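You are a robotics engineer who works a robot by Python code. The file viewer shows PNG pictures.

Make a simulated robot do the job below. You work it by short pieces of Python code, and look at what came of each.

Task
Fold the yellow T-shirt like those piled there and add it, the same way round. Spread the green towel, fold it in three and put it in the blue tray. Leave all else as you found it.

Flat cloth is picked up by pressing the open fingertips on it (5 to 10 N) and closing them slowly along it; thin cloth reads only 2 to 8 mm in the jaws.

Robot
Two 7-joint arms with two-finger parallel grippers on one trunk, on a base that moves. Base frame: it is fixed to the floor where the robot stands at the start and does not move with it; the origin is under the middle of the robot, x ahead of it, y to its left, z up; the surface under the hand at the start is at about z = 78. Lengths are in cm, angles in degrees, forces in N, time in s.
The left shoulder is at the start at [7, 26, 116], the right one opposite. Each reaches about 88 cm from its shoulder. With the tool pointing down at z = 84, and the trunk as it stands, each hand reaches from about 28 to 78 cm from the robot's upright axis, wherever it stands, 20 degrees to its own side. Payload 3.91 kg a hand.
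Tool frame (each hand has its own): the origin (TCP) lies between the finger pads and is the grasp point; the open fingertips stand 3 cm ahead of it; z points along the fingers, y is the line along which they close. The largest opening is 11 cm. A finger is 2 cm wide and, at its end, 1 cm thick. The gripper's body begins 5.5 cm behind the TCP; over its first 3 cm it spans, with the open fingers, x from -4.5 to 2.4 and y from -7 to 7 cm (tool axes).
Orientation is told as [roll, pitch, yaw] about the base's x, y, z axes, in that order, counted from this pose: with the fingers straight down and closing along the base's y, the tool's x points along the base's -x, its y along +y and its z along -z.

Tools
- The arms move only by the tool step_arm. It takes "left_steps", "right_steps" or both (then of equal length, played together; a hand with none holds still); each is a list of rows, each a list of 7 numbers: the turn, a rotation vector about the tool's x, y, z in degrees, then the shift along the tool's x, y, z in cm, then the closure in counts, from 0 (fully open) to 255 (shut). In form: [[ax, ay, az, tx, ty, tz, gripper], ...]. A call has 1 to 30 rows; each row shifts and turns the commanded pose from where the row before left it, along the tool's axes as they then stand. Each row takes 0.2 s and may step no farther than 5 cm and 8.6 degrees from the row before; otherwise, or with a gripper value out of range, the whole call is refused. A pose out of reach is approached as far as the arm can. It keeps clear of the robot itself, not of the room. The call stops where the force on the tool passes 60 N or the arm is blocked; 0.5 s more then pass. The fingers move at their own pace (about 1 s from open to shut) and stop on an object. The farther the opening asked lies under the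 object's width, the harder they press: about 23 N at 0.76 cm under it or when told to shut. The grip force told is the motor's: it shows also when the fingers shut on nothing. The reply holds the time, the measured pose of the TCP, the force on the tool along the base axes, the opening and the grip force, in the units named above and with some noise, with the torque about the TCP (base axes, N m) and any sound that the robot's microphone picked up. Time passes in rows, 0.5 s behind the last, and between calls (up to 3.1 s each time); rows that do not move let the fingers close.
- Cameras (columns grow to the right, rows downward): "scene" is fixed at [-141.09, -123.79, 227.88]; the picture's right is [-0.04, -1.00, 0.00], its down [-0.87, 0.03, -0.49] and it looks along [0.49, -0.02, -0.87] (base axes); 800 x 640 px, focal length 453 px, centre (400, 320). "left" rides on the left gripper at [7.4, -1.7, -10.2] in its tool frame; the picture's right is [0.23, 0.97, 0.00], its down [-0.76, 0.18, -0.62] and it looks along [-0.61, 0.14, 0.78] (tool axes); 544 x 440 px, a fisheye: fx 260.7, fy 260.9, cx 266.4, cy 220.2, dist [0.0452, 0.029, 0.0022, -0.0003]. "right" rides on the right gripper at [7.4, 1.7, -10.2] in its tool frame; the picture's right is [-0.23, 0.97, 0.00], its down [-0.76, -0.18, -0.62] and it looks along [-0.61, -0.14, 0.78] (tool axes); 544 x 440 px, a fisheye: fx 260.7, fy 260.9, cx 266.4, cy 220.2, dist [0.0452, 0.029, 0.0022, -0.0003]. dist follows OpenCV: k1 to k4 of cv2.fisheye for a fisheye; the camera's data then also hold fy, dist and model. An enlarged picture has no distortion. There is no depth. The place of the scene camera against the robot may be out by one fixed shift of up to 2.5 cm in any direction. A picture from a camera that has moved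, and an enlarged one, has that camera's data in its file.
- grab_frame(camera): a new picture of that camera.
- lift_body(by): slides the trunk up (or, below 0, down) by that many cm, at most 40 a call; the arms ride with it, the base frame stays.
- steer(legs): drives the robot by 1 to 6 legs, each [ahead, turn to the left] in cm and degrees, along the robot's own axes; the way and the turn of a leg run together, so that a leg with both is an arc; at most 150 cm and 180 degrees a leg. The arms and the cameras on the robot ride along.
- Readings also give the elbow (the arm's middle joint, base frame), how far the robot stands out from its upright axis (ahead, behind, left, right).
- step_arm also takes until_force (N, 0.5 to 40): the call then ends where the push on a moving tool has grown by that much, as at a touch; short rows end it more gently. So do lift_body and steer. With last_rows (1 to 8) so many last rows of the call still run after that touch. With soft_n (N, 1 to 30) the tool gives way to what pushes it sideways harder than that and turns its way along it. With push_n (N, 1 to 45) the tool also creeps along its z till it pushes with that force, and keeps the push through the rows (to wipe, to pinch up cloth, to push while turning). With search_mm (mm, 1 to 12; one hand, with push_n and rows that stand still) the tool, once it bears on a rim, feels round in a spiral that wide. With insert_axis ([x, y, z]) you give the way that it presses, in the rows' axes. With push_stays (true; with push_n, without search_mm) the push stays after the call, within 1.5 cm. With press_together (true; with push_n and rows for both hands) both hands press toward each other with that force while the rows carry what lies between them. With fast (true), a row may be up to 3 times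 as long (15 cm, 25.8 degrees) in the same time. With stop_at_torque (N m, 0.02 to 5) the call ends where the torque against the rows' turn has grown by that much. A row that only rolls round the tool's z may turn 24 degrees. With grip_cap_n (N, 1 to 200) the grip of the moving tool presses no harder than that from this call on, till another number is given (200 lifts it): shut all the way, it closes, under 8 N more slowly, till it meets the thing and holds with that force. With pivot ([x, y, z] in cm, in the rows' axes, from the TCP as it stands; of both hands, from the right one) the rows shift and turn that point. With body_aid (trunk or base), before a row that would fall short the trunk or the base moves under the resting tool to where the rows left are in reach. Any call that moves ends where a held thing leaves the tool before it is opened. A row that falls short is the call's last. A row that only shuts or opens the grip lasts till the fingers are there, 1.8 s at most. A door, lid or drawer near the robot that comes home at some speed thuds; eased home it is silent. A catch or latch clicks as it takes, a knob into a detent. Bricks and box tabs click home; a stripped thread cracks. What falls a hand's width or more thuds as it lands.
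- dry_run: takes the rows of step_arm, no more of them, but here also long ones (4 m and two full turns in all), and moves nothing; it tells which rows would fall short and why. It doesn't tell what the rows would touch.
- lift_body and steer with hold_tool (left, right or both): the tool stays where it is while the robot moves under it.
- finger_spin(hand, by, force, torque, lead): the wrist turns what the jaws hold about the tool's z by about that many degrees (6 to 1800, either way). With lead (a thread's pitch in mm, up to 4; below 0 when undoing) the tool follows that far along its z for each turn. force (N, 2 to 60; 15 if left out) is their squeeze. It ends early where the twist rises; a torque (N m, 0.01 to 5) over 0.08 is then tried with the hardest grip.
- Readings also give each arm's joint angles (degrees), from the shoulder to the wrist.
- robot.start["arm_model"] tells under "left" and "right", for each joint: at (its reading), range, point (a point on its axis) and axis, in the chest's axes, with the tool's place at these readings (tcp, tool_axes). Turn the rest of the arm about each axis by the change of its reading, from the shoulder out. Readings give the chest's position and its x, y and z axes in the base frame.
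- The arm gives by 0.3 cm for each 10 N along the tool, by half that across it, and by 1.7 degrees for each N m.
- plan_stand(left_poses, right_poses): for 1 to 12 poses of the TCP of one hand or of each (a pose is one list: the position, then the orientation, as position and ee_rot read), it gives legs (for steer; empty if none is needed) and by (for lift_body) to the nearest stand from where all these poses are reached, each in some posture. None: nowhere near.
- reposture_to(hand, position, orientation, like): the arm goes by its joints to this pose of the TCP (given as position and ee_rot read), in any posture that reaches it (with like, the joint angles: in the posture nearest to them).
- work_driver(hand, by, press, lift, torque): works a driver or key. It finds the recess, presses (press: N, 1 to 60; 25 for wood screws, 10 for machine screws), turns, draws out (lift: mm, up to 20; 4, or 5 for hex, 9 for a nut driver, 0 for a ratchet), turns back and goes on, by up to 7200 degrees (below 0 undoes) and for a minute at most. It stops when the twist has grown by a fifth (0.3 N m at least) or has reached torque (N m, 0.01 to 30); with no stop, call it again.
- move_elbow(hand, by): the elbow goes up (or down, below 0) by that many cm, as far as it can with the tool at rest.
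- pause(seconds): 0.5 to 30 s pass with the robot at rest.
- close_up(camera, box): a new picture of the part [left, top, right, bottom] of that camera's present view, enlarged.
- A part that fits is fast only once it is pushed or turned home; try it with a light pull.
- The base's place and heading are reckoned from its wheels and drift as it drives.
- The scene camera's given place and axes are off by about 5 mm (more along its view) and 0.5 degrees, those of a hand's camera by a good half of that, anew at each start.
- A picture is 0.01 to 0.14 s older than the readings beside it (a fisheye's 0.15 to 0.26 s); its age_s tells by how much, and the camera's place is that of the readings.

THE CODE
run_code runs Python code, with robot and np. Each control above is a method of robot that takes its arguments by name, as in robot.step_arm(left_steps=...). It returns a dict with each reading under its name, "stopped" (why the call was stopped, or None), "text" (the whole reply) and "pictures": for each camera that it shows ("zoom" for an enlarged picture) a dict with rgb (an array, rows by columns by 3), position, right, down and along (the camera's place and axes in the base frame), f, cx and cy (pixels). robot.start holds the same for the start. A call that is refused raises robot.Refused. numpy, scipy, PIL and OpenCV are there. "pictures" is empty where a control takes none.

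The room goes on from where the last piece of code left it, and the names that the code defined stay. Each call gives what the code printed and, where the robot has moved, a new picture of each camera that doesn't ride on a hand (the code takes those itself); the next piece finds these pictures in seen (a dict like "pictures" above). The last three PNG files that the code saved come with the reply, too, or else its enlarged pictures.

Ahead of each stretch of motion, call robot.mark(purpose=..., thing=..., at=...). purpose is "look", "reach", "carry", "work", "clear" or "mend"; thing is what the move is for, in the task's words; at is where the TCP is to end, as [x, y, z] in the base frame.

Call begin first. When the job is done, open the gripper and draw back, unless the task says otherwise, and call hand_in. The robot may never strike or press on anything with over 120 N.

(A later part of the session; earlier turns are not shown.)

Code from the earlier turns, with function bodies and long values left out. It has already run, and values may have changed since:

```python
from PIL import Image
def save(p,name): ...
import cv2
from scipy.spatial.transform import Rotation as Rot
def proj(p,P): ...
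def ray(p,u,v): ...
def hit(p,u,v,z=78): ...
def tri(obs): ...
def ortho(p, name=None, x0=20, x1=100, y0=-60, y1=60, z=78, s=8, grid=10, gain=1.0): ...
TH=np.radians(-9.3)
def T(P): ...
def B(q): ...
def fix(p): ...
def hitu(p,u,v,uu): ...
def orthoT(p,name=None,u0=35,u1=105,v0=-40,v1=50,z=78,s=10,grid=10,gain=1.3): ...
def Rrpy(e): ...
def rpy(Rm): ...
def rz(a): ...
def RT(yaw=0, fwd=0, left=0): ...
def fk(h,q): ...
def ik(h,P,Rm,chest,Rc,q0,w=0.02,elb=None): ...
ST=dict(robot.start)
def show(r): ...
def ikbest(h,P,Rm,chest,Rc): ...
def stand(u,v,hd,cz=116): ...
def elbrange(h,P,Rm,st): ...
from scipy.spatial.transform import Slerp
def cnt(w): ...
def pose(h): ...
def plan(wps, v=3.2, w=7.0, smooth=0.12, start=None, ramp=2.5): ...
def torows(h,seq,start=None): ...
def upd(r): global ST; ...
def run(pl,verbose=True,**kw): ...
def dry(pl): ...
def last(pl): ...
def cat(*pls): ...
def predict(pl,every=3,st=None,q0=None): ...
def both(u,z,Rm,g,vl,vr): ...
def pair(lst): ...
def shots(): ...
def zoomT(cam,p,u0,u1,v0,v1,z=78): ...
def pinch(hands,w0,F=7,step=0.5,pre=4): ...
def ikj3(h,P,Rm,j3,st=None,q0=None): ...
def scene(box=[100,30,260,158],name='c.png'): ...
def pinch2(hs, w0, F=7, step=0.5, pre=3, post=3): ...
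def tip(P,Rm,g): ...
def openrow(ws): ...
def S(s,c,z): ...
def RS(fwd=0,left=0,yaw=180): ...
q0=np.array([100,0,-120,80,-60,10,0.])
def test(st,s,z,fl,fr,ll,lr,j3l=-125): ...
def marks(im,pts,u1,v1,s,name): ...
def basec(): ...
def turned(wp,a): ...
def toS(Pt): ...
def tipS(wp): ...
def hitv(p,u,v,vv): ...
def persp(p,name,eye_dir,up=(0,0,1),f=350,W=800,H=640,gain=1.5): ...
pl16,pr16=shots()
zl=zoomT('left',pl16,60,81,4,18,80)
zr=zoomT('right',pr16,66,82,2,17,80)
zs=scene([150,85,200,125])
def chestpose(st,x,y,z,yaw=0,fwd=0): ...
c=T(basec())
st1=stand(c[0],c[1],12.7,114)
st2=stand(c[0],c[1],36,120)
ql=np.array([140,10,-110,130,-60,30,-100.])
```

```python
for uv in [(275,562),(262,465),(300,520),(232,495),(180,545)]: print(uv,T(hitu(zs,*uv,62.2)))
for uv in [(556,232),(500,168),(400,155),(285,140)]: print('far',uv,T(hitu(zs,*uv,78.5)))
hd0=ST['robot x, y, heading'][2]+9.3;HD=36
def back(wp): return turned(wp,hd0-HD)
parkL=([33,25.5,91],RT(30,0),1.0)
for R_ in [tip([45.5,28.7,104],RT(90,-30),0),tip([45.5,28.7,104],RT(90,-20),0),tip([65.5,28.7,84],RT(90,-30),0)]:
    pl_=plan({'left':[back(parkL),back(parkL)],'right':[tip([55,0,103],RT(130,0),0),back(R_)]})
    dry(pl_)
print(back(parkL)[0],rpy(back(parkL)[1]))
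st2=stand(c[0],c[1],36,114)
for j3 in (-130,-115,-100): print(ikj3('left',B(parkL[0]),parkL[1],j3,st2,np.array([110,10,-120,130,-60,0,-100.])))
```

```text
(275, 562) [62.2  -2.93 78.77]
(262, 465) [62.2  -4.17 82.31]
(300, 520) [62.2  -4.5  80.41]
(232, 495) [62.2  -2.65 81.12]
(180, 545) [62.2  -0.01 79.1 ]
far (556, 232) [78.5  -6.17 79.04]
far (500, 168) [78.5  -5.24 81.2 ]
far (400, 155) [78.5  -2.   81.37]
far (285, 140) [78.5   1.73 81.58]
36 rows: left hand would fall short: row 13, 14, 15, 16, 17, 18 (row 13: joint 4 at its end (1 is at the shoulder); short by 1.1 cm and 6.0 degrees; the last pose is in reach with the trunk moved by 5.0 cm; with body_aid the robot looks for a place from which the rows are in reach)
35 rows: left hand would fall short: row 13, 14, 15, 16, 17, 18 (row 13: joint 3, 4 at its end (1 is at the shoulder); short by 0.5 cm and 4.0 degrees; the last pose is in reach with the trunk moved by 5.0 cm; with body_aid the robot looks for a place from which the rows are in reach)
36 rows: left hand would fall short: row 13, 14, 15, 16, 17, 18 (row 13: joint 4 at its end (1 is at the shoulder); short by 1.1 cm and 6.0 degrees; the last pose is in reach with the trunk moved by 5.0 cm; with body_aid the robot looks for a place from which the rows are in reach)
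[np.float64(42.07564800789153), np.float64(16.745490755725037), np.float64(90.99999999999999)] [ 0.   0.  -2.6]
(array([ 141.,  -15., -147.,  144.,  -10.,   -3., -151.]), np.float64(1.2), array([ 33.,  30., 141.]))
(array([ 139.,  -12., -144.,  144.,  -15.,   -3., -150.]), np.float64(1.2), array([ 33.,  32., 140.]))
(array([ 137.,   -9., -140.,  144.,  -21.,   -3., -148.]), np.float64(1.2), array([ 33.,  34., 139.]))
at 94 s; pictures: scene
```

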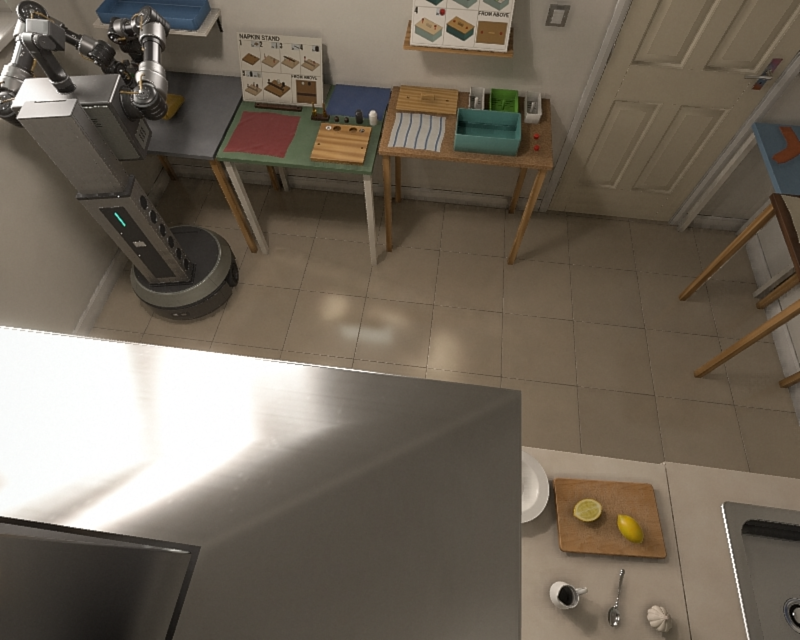

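```python
def drytxt(pl):
    n=len(next(iter(pl.values())));k=int(np.ceil(n/30));ii=list(range(n-1,-1,-k))[::-1]
    return robot.dry_run(**{h+'_steps':torows(h,[pl[h][i] for i in ii]) for h in pl})['text'][:230]
for parkL in [([33.5,24.5,103],RT(30,0),1.0),([32,24.5,108],RT(30,0),1.0),([32,24,104],RT(30,-8),1.0),([35,23.5,93],RT(30,0),1.0)]:
    print(parkL[0],[ikj3('left',B(parkL[0]),parkL[1],j3,st2,np.array([130,10,-120,130,-60,0,-100.]))[1:] for j3 in (-125,-100)])
    for R_ in [tip([45.5,28.7,104],RT(90,-30),0),tip([65.5,28.7,84],RT(90,-30),0)]:
        pl_=plan({'left':[back(parkL),back(parkL)],'right':[tip([58,0,103],RT(130,-10),0),back(R_)]})
        print('   ',drytxt(pl_))
```

```text
[33.5, 24.5, 103] [(np.float64(0.1), array([ 21.,  35., 148.])), (np.float64(0.3), array([ 23.,  41., 144.]))]
    every row is in reach
    every row is in reach
[32, 24.5, 108] [(np.float64(0.0), array([ 14.,  35., 150.])), (np.float64(0.0), array([ 19.,  44., 144.]))]
    every row is in reach
    every row is in reach
[32, 24, 104] [(np.float64(0.0), array([ 21.,  35., 148.])), (np.float64(0.0), array([ 25.,  44., 141.]))]
    every row is in reach
    every row is in reach
[35, 23.5, 93] [(np.float64(0.0), array([ 32.,  37., 139.])), (np.float64(0.2), array([ 34.,  43., 133.]))]
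    every row is in reach
    every row is in reach
at 94 s; pictures: scene
```

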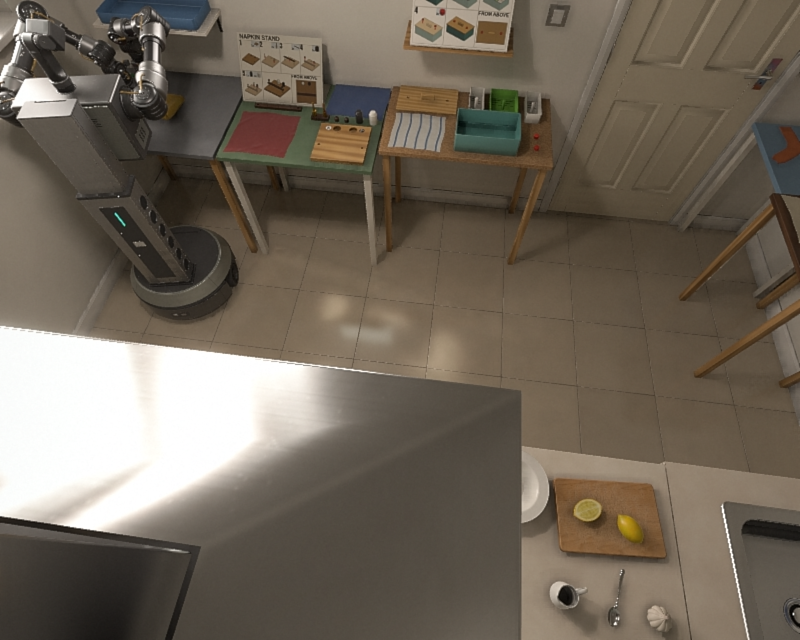

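```python
parkL=back(([33.5,24.3,103],RT(30,0),3.5))
robot.mark(purpose='reach',thing='yellow T-shirt',at=list(map(float,B(S(24.4,1,82.3)))))
pa=plan({'left':[([52,10,98],RT(120,10),3.5),parkL],'right':[tip(S(27,4,88),RS(6),4.4),tip(S(24.4,1,84),RS(0),4.4)]},v=3.5,w=8.2,smooth=.25)
dry(pa);run(pa)
pl17,pr17=shots()
pts=[S(s_,1,0) for s_ in (21.2,22.2,26.6,27.6)]
marks(orthoT(pr17,None,58,84,-12,12,s=26,grid=2,z=80,gain=2.2),pts,84,12,26,'a.png')
orthoT(pl17,'b.png',40,90,-15,45,s=14,grid=5,z=79,gain=1.6);save(pr17,'c.png')
```

```text
23 rows: every row is in reach
left T [ 42.22  15.66 103.07] rot [-0.1, 0.1, -2.5] F [-0.2, 0.0, 0.7] w 3.49 0.1 elbT [ 35.63  32.38 146.5 ] q [151.5, 7.5, -122.0, 143.9, -30.3, 22.8, -145.0]
right T [70.53 -3.29 86.99] rot [0.0, -0.2, 164.6] F [0.1, -0.3, 0.1] w 4.4 0.0 elbT [ 65.85 -25.29 121.4 ] q [103.4, 17.2, -113.6, 98.3, -68.8, 10.1, 9.0]
t 99.2 stopped None base [15.96, -3.51, 3.4] chest [15.74, -3.6, 114.01] [("left joints allow a turn about the tool's z of", [20.0, -320.0]), ("right joints allow a turn about the tool's z of", [160.0, -190.0])]
at 99 s; pictures: scene, a.png, b.png, c.png
```

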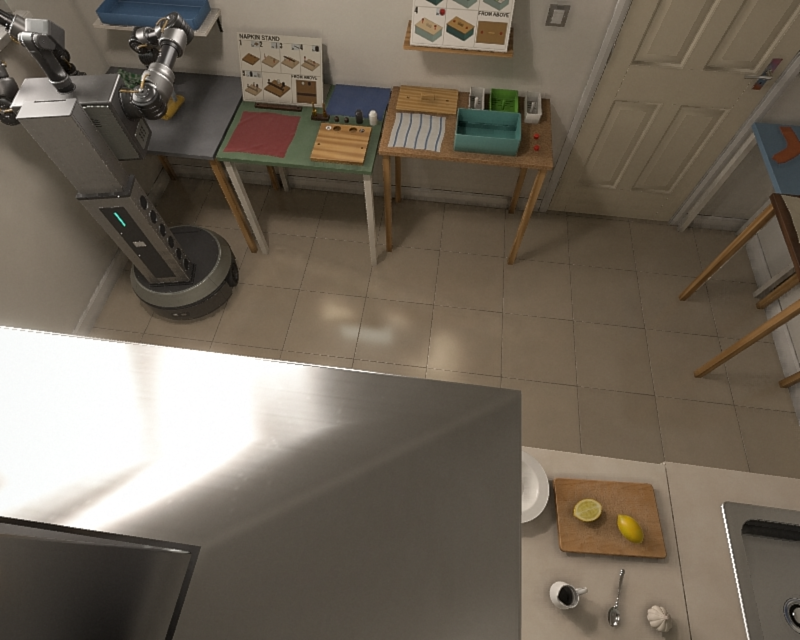

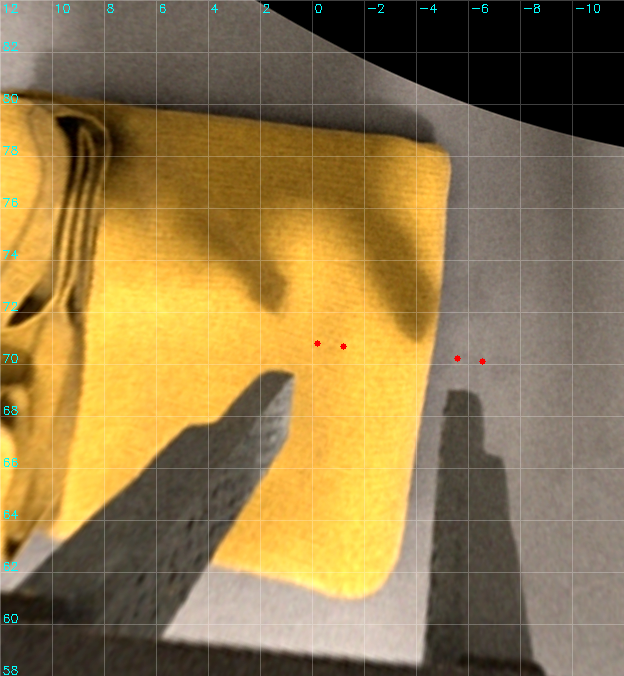

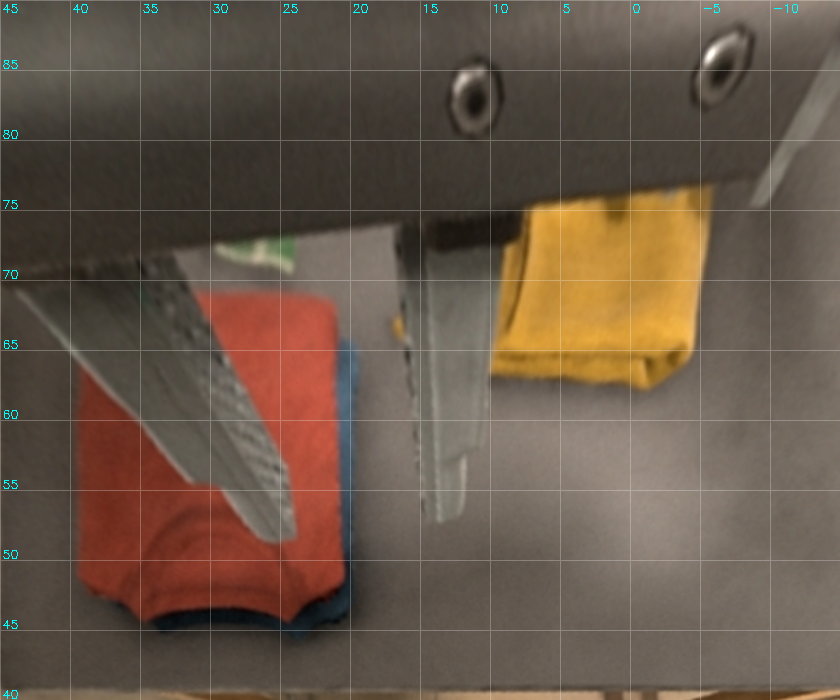

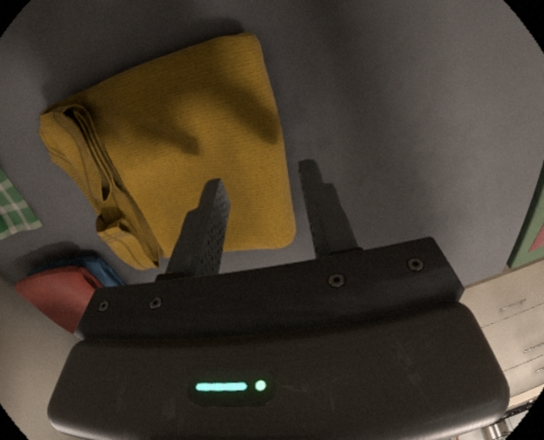

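```python
Rg=rz(-0.9)@RS(0)
run(plan({'right':[tip(S(25.0,1,79.3),Rg,4.4)]},v=1.3))
zl=zoomT('left',pl17,58,76,-9,8,80);save(zl,'a.png')
P,Rm=pose('right')
seq=[(P,Rm,w) for w in [3.9,3.4,2.9,2.4,1.9,1.4,0,0,0]]
run({'right':seq})
zl=zoomT('left',pl17,58,76,-9,8,80);save(zl,'b.png')
pl18,pr18=shots();Image.fromarray(np.clip(pr18['rgb']*1.8,0,255).astype(np.uint8)).save('c.png')
```

```text
left T [ 42.15  15.56 103.16] rot [0.0, 0.0, -2.5] F [0.2, -0.1, 0.3] w 3.49 0.0 elbT [ 35.63  32.38 146.5 ] q [151.6, 7.6, -121.8, 143.9, -30.4, 22.9, -144.9]
right T [70.43 -2.91 82.3 ] rot [-0.1, 0.3, 164.1] F [0.5, -0.4, 1.1] w 4.39 0.2 elbT [ 66.32 -24.4  118.  ] q [98.1, 15.9, -115.2, 95.8, -66.3, 5.2, 8.5]
t 100.9 stopped None base [15.95, -3.51, 3.4] chest [15.66, -3.69, 114.01] [("right joints allow a turn about the tool's z of", [160.0, -190.0])]
left T [ 42.16  15.57 103.16] rot [0.0, 0.0, -2.5] F [0.1, -0.4, 0.2] w 3.49 0.1 elbT [ 35.63  32.38 146.5 ] q [151.6, 7.6, -121.8, 143.9, -30.4, 22.9, -144.9]
right T [70.51 -2.91 82.29] rot [0.1, 0.3, 163.8] F [0.3, 0.3, 1.7] w 0.6 8.4 elbT [ 66.3  -24.31 117.9 ] q [98.1, 15.8, -115.2, 95.5, -66.5, 5.3, 8.7]
t 109.2 stopped None base [15.95, -3.51, 3.4] chest [15.66, -3.68, 114.01] [('left_mean force', [-0.02, -0.4, 0.27]), ('right_mean force', [0.3, 0.24, 1.49]), ("right joints allow a turn about the tool's z of", [160.0, -190.0])]
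at 109 s; pictures: scene, a.png, b.png, c.png
```

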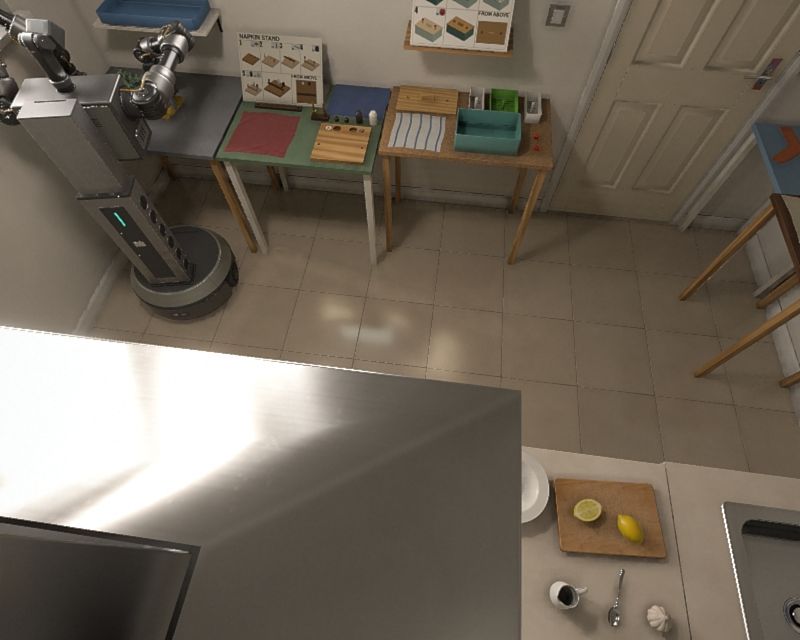

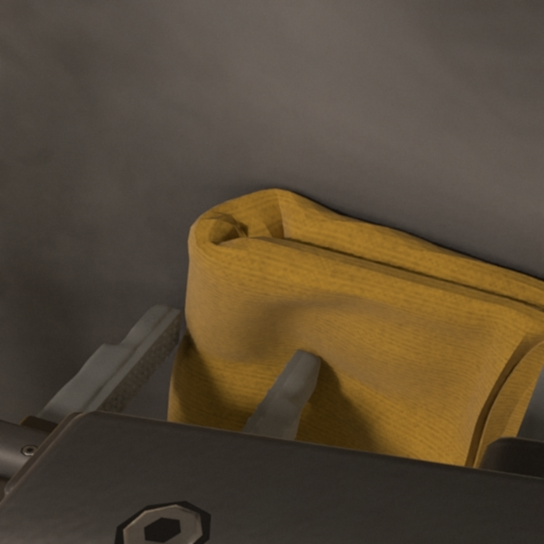

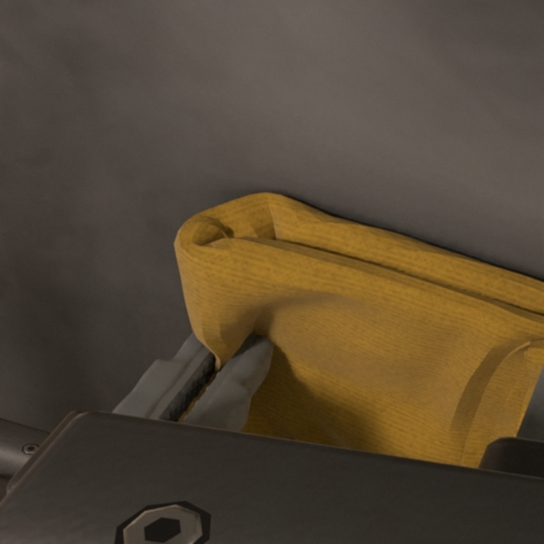

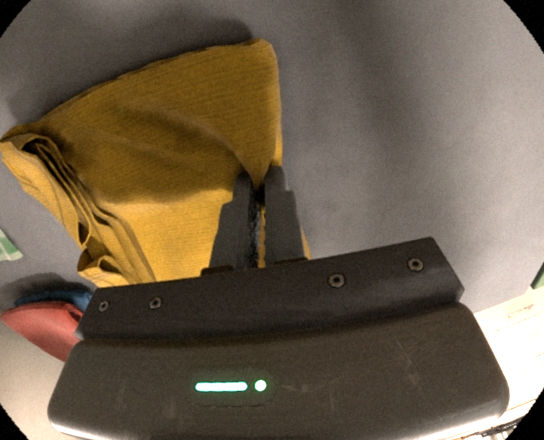

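```python
robot.mark(purpose='carry',thing='yellow T-shirt',at=list(map(float,B([67,28.7,86.5]))))
pa=plan({'right':[tip([69,-2,85],rz(-1)@Rg,0),tip([64,-1,93],rz(-8)@Rg,0)]},v=1.6,smooth=.25)
dry(pa);run(pa)
pl19,pr19=shots();save(pl19,'a.png');Image.fromarray(np.clip(pr19['rgb']*1.8,0,255).astype(np.uint8)).save('b.png');zs=scene([130,55,220,127])
```

```text
12 rows: every row is in reach
left T [ 42.16  15.56 103.16] rot [0.0, 0.0, -2.5] F [0.1, -0.3, 0.1] w 3.49 0.1 elbT [ 35.63  32.38 146.5 ] q [151.6, 7.6, -121.8, 143.9, -30.4, 23.0, -144.9]
right T [63.98 -1.03 96.02] rot [-0.1, 0.0, 155.9] F [0.2, 0.0, -0.4] w 0.47 22.9 elbT [ 63.57 -24.35 128.7 ] q [114.6, 15.1, -107.9, 111.6, -70.8, 18.0, 33.2]
t 112.0 stopped None base [15.95, -3.51, 3.4] chest [15.67, -3.69, 113.98] [("right joints allow a turn about the tool's z of", [140.0, -210.0])]
at 112 s; pictures: scene, a.png, b.png, c.png
```

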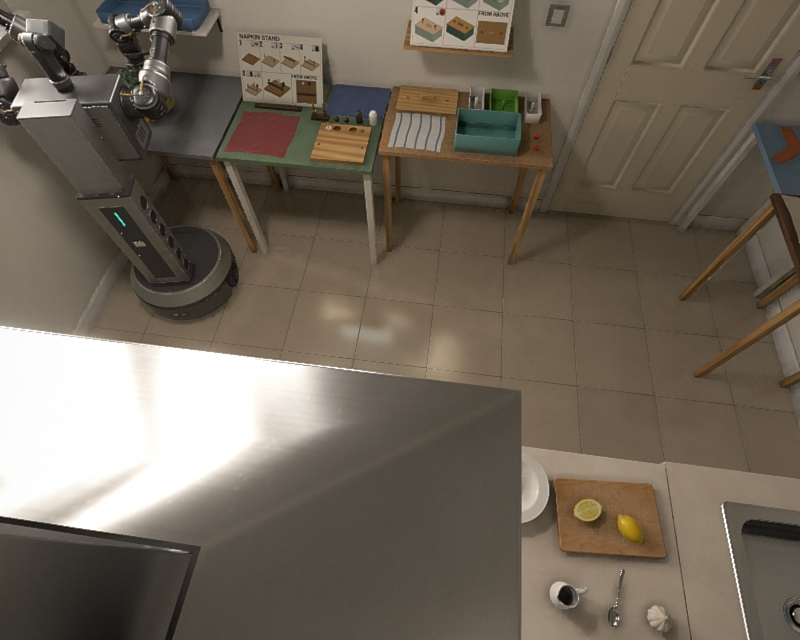

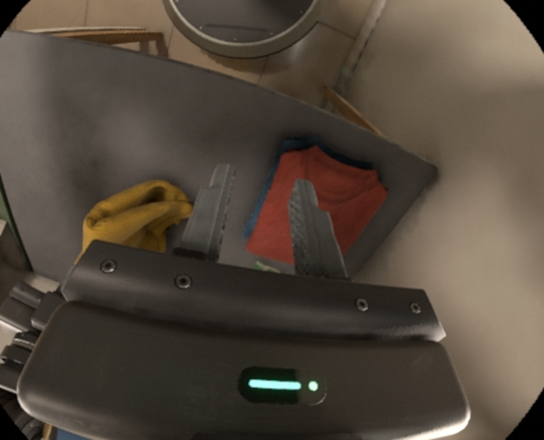

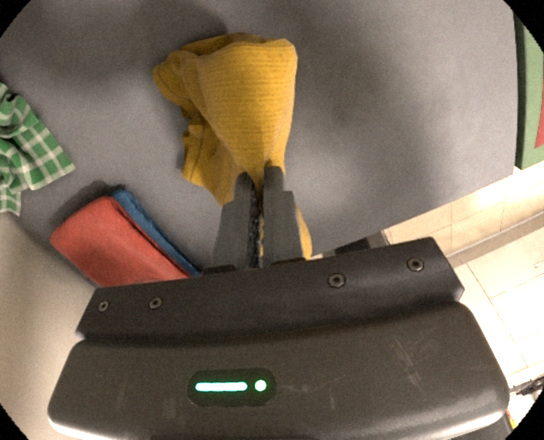

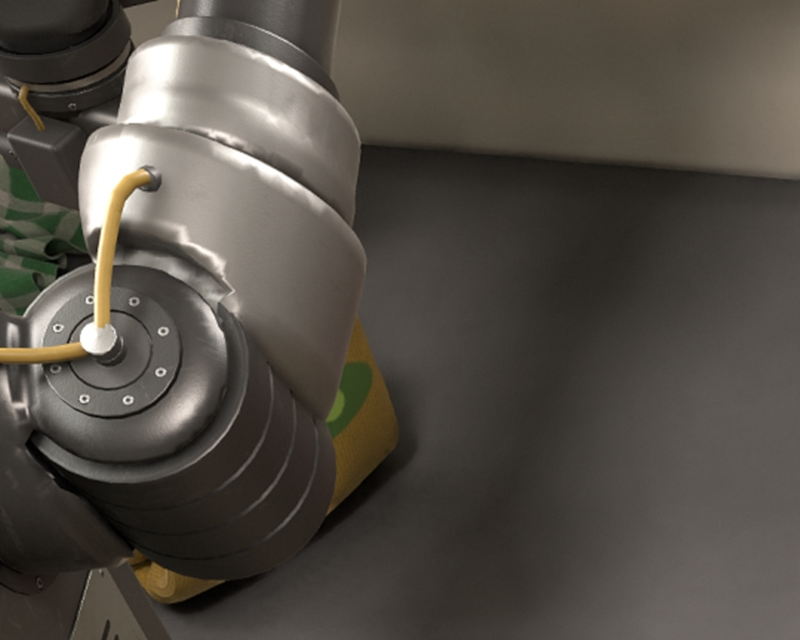

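```python
a=robot.close_up(camera='left',box=[60,150,220,280]);q=a['pictures']['zoom'];Image.fromarray(np.clip(q['rgb']*1.6,0,255).astype(np.uint8)).save('a.png');zl=q
a=robot.close_up(camera='right',box=[130,20,340,270]);q=a['pictures']['zoom'];Image.fromarray(np.clip(q['rgb']*2,0,255).astype(np.uint8)).save('b.png');zr=q
```

```text
at 112 s; pictures: a.png, b.png
```

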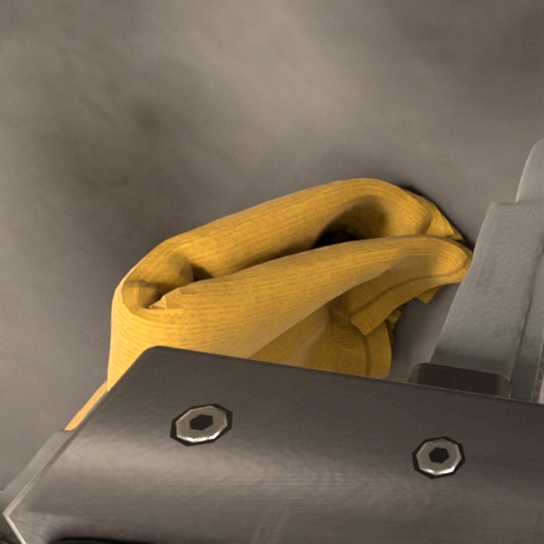

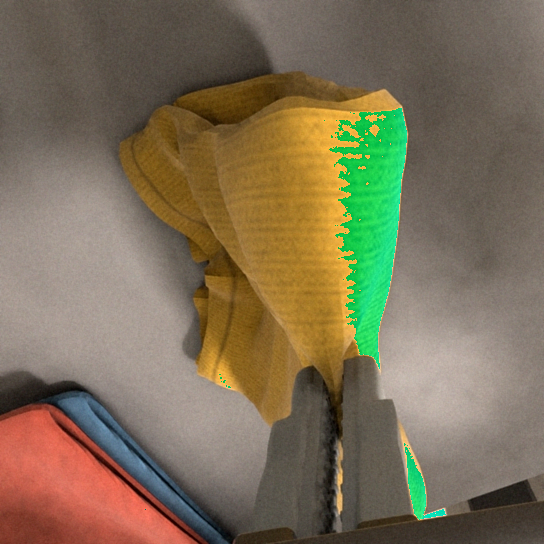

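```python
def bright(p,name,g): Image.fromarray(np.clip(p['rgb'].astype(float)*g,0,255).astype(np.uint8)).save(name)
hang=tip([45.8,28.7,106],RT(90,-28),0);bh=back(hang);print(bh[0],rpy(bh[1]))
Rmid=Slerp([0,1],Rot.from_matrix([pose('right')[1],bh[1]]))(0.4).as_matrix()
pa=plan({'right':[tip([60,2,103.5],Rmid,0),bh]},v=2.0,w=5.5,smooth=.25)
dry(pa);predict(pa,4)
```

```text
[np.float64(56.3910606712371), np.float64(14.064444647493472), np.float64(108.64884277857676)] [28.   0.  57.4]
21 rows: every row is in reach
r 0 [63.8 -0.9 96.6] [ 115.   15. -107.  111.  -71.   19.   35.] err 0.0 elb [ 63. -24. 129.] wr [ 64.  -1. 116.]
r 4 [ 62.2   0.7 101.6] [ 119.   12. -103.  106.  -76.   32.   51.] err 0.0 elb [ 62. -23. 131.] wr [ 64.   1. 120.]
r 8 [ 60.4   3.3 105.8] [120.   9. -99.  98. -80.  42.  68.] err 0.0 elb [ 61. -21. 133.] wr [ 65.   4. 124.]
r 12 [ 59.    6.7 107.2] [118.   6. -95.  92. -82.  46.  87.] err 0.0 elb [ 62. -18. 132.] wr [ 65.   6. 125.]
r 16 [ 57.6  10.8 108. ] [114.   3. -89.  86. -82.  46. 109.] err 0.0 elb [ 62. -16. 130.] wr [ 65.   9. 125.]
r 20 [ 56.4  14.1 108.6] [111.   1. -84.  84. -81.  44. 128.] err 0.0 elb [ 62. -15. 128.] wr [ 65.  11. 125.]
at 112 s; pictures: scene
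```

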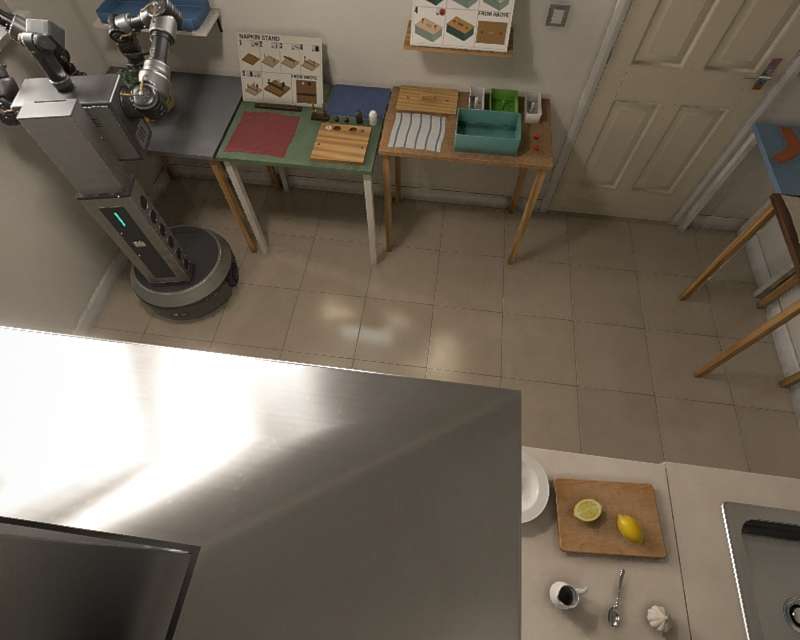

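```python
run(pa)
pl20,pr20=shots();bright(pl20,'a.png',1.3);bright(pr20,'b.png',1.6)
a=robot.close_up(camera='left',box=[130,130,310,290]);zl=a['pictures']['zoom'];bright(zl,'c.png',1.4)
```

```text
left T [ 42.16  15.58 103.15] rot [0.0, 0.0, -2.5] F [0.0, 0.1, 0.3] w 3.49 0.1 elbT [ 35.52  32.47 146.5 ] q [151.7, 7.7, -121.8, 143.9, -30.4, 23.2, -145.0]
right T [ 56.43  14.11 108.61] rot [28.0, 0.0, 57.0] F [0.1, -0.4, -0.5] w 0.43 23.0 elbT [ 61.49 -15.97 130.5 ] q [116.1, 2.3, -92.6, 86.6, -69.3, 48.9, 133.0]
t 117.1 stopped None base [15.95, -3.51, 3.4] chest [15.67, -3.67, 113.92] [("right joints allow a turn about the tool's z of", [40.0, -350.0])]
at 118 s; pictures: scene, a.png, b.png, c.png
```

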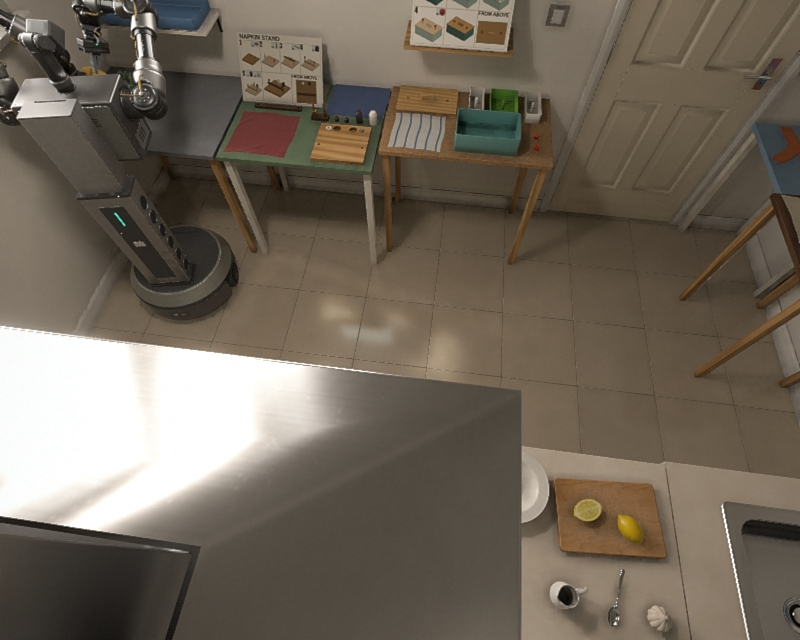

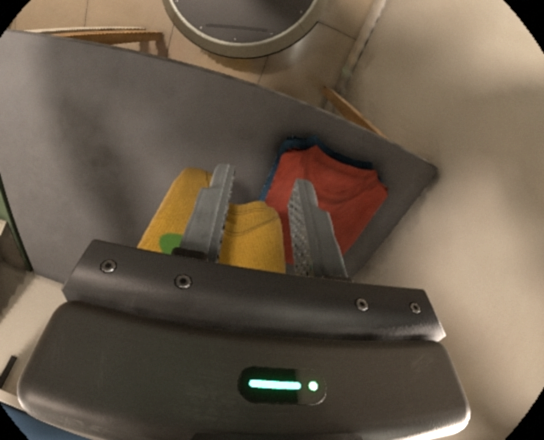

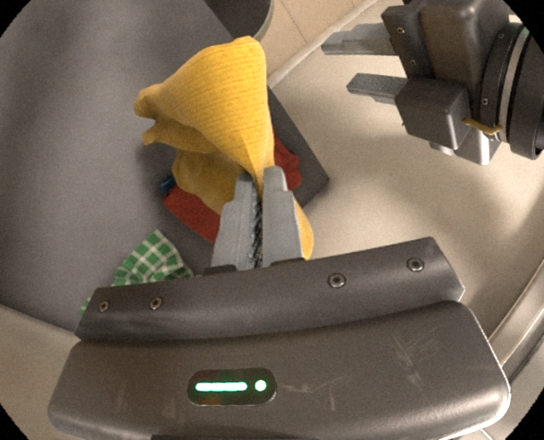

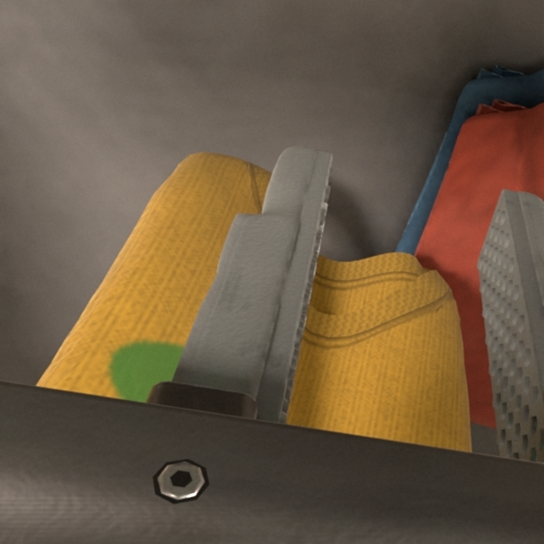

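```python
a=robot.close_up(camera='right',box=[115,25,325,250]);zr=a['pictures']['zoom'];bright(zr,'a.png',1.5)
a=robot.close_up(camera='scene',box=[60,30,140,94]);zs=fix(a['pictures']['zoom']);bright(zs,'b.png',1.5)
for uv in [(412,253),(195,153),(450,292),(330,258),(325,343)]:
    o,w=ray(zl,*uv);print(uv,[T(hit(zl,*uv,zz)) for zz in (84,86,88,90)])
im=zr['rgb'].copy()
for uv,col in [((412,253),(255,0,0)),((195,153),(0,0,255))]:
    for zz in np.arange(82,93,2.):
        q=proj(zr,hit(zl,*uv,zz));cv2.circle(im,(int(q[0]),int(q[1])),2,col,-1);cv2.putText(im,str(int(zz)),(int(q[0])+3,int(q[1])),0,.3,col,1)
Image.fromarray(im).save('c.png')
```

```text
(412, 253) [array([54.02, 19.55, 84.  ]), array([52.73, 19.11, 86.  ]), array([51.44, 18.66, 88.  ]), array([50.16, 18.22, 90.  ])]
(195, 153) [array([52.25,  8.55, 84.  ]), array([51.08,  8.85, 86.  ]), array([49.91,  9.16, 88.  ]), array([48.74,  9.46, 90.  ])]
(450, 292) [array([55.65, 22.23, 84.  ]), array([54.25, 21.6 , 86.  ]), array([52.85, 20.97, 88.  ]), array([51.45, 20.35, 90.  ])]
(330, 258) [array([55.71, 15.8 , 84.  ]), array([54.31, 15.61, 86.  ]), array([52.9 , 15.42, 88.  ]), array([51.5 , 15.23, 90.  ])]
(325, 343) [array([61.28, 17.07, 84.  ]), array([59.5 , 16.79, 86.  ]), array([57.71, 16.52, 88.  ]), array([55.93, 16.24, 90.  ])]
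at 119 s; pictures: a.png, b.png, c.png
```

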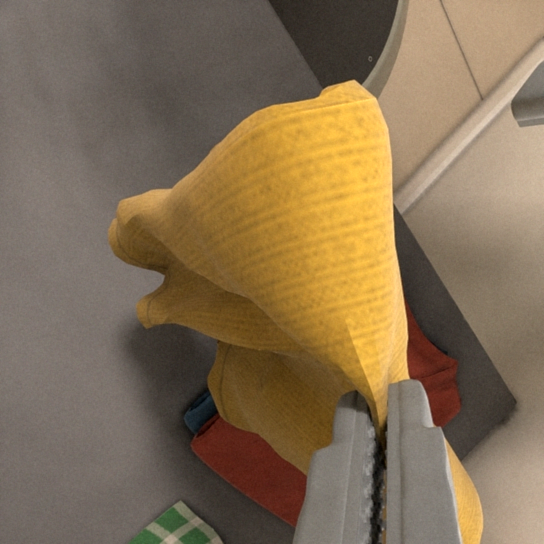

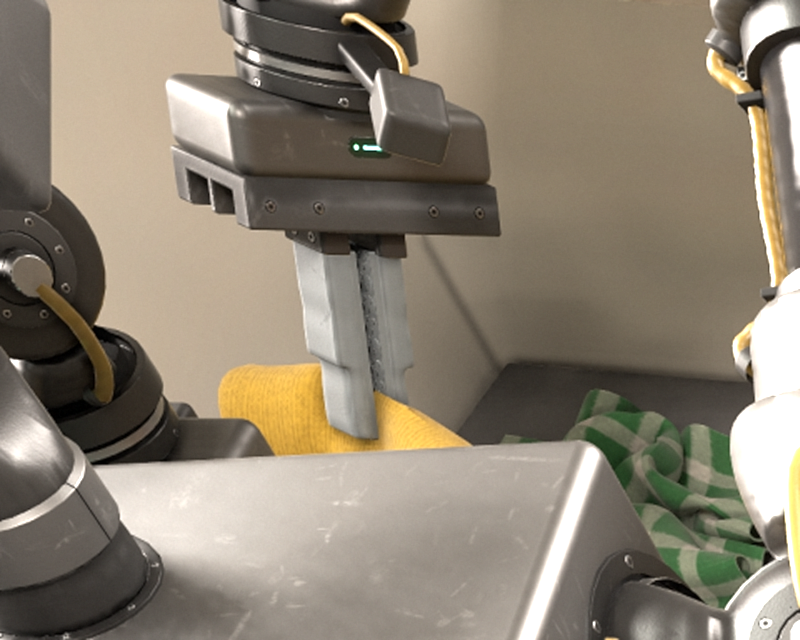

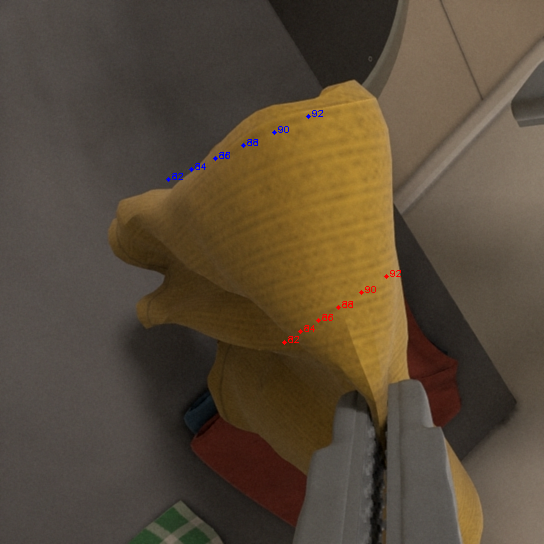

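```python
for uv in [(110,232),(145,312),(210,385),(240,430)]: print(uv,[T(hit(zr,*uv,zz)) for zz in (85,88,91)])
r=upd(robot.steer(legs=[[0,22.8]]));show(r);print(r['stands out'])
pl21,pr21=shots();bright(pl21,'a.png',1.3);bright(pr21,'b.png',1.5)
```

```text
(110, 232) [array([57.93,  7.76, 85.  ]), array([57.8 ,  7.61, 88.  ]), array([57.66,  7.45, 91.  ])]
(145, 312) [array([60.03, 11.55, 85.  ]), array([59.71, 11.06, 88.  ]), array([59.39, 10.56, 91.  ])]
(210, 385) [array([60.97, 17.22, 85.  ]), array([60.56, 16.21, 88.  ]), array([60.16, 15.21, 91.  ])]
(240, 430) [array([62.13, 20.94, 85.  ]), array([61.62, 19.6 , 88.  ]), array([61.11, 18.26, 91.  ])]
left T [ 33.46  24.51 103.12] rot [0.0, 0.0, 20.7] F [0.1, 0.1, 0.2] w 3.49 0.1 elbT [ 20.94  37.37 146.6 ] q [151.6, 7.4, -122.1, 144.0, -30.2, 22.6, -144.9]
right T [ 47.19  28.83 108.6 ] rot [28.0, 0.1, 80.8] F [0.1, -0.4, -0.5] w 0.43 22.8 elbT [ 63.6    3.32 130.6 ] q [116.0, 2.0, -93.0, 86.3, -69.3, 49.1, 132.3]
t 120.8 stopped None base [15.83, -3.9, 27.0] chest [15.7, -3.7, 114.09] []
[55.0, 28.0, 37.0, 32.0]
at 121 s; pictures: scene, a.png, b.png
```

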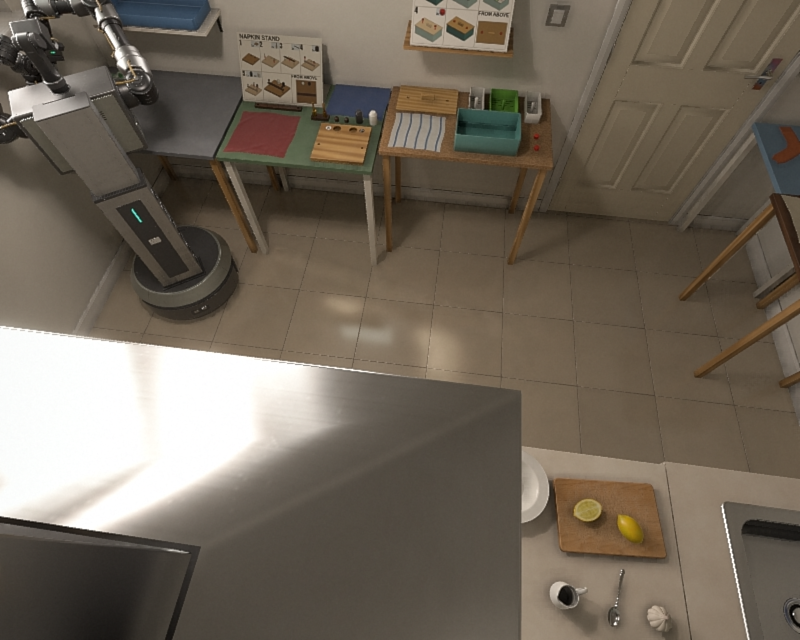

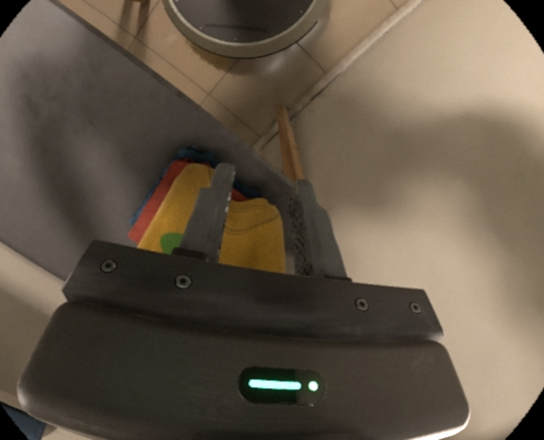

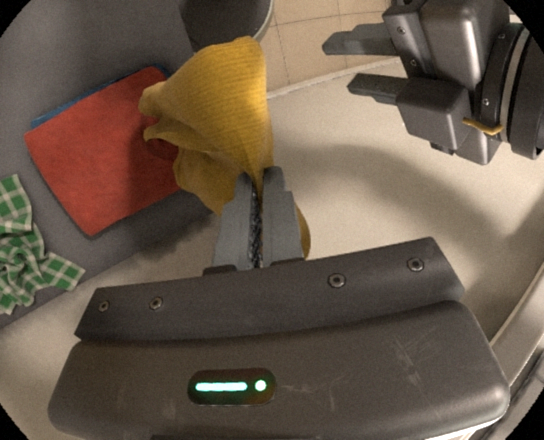

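```python
zr=zoomT('right',pr21,42,70,16,42,81);orthoT(zr,'a.png',38,73,15,45,z=81.3,s=20,grid=5,gain=1.6)
a=robot.close_up(camera='left',box=[120,130,310,290]);zl=a['pictures']['zoom'];bright(zl,'b.png',1.4)
orthoT(zl,'c.png',38,73,15,45,z=81.3,s=20,grid=5,gain=1.6)
```

```text
at 123 s; pictures: a.png, b.png, c.png
```

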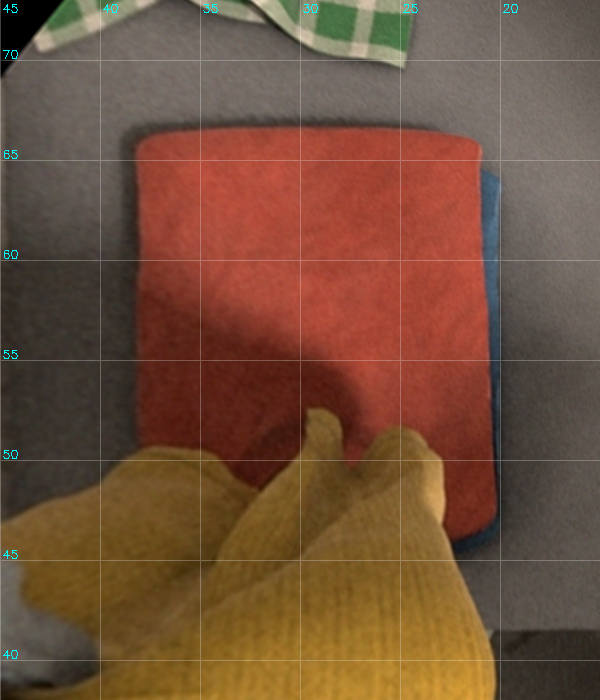

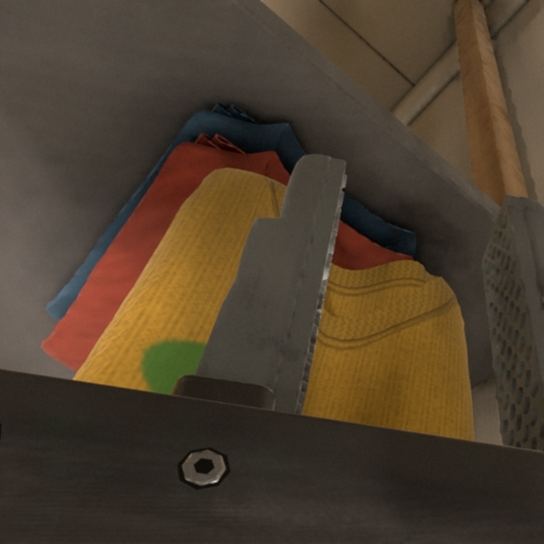

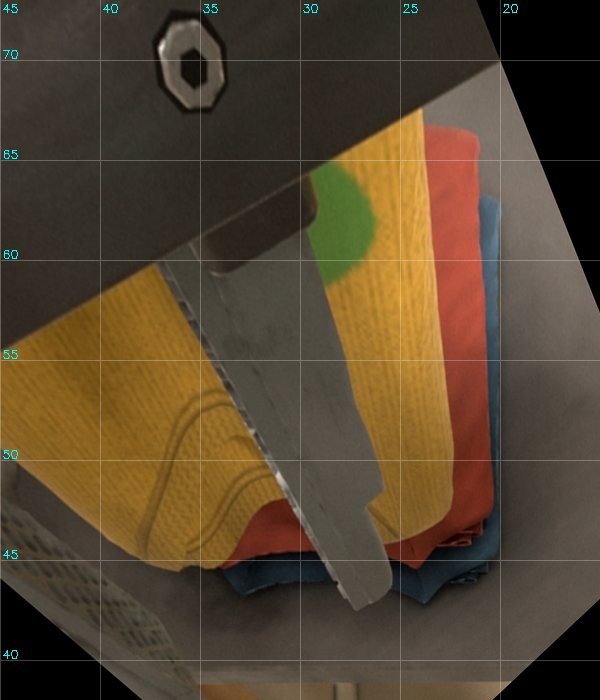

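```python
VP=28.8
pa=plan({'right':[tip([44.5,VP,103],RT(90,-28),0),tip([48.5,VP,100.8],RT(90,-28),0),tip([53.5,VP,96.3],RT(90,-28),0)]},v=1.3,smooth=.25)
pb=plan({'right':[tip([60,VP,90],RT(90,-29),0),tip([65.5,VP,84.3],RT(90,-30),0)]},v=1.3,smooth=.25,start=last(pa))
dry(pa);dry(cat(pa,pb));predict(cat(pa,pb),5)
```

```text
13 rows: every row is in reach
28 rows: every row is in reach
r 0 [ 47.   28.8 108.2] [115.   2. -93.  87. -69.  48. 133.] err 0.0 elb [ 64.   3. 130.] wr [ 56.  29. 125.]
r 5 [ 49.1  28.8 103.8] [111.   3. -96.  87. -67.  45. 130.] err 0.0 elb [ 65.   3. 128.] wr [ 58.  29. 121.]
r 10 [53.8 28.8 99.9] [ 109.    4. -103.   82.  -66.   46.  121.] err 0.0 elb [ 66.   3. 126.] wr [ 63.  29. 117.]
r 15 [56.9 28.8 97. ] [ 107.    4. -108.   77.  -65.   47.  115.] err 0.0 elb [ 67.   3. 124.] wr [ 66.  29. 114.]
r 20 [61.5 28.8 92.6] [ 104.    3. -116.   67.  -63.   51.  106.] err 0.0 elb [ 67.   4. 122.] wr [ 71.  29. 109.]
r 25 [65.9 28.8 88. ] [ 100.   -1. -128.   54.  -59.   59.   98.] err 0.0 elb [ 66.   7. 119.] wr [ 75.  29. 104.]
r 27 [67.  28.8 86.9] [  99.   -3. -131.   50.  -57.   62.   97.] err 0.0 elb [ 65.   7. 118.] wr [ 77.  29. 103.]
at 123 s; pictures: scene
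```

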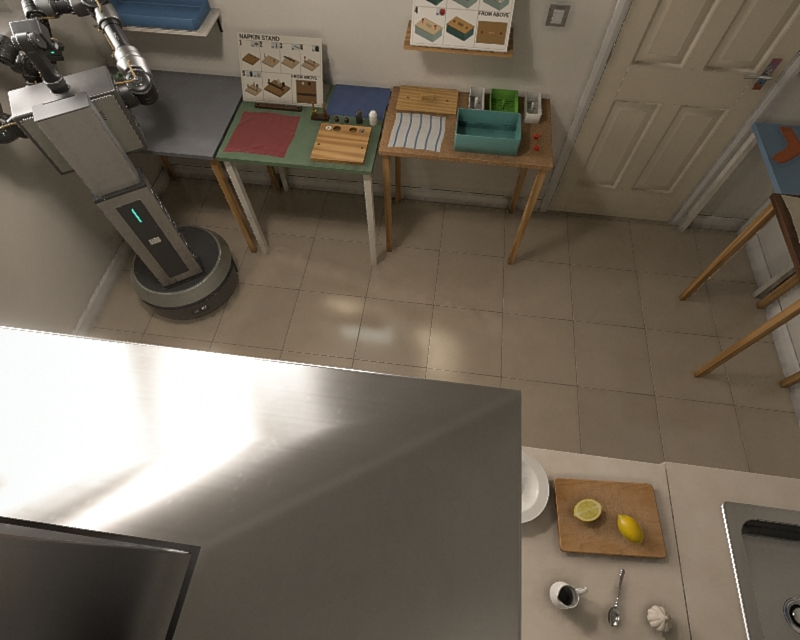

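```python
run(pa)
pl22,pr22=shots()
a=robot.close_up(camera='left',box=[120,130,310,290]);zl=a['pictures']['zoom'];bright(zl,'a.png',1.4)
orthoT(zl,'b.png',38,73,15,45,z=82,s=20,grid=5,gain=1.6);bright(pr22,'c.png',1.5)
```

```text
left T [ 33.44  24.53 103.12] rot [0.0, 0.0, 20.8] F [-0.1, 0.0, 0.3] w 3.49 0.1 elbT [ 20.94  37.37 146.6 ] q [151.5, 7.4, -122.1, 144.0, -30.1, 22.6, -144.9]
right T [54.93 28.81 98.95] rot [28.0, 0.1, 80.7] F [-0.1, 0.0, -0.3] w 0.43 23.0 elbT [ 66.33   3.36 125.1 ] q [107.9, 4.4, -103.6, 79.7, -67.7, 45.4, 118.1]
t 126.5 stopped None base [15.83, -3.9, 27.0] chest [15.67, -3.68, 114.09] [("right joints allow a turn about the tool's z of", [60.0, -320.0])]
at 127 s; pictures: scene, a.png, b.png, c.png
```

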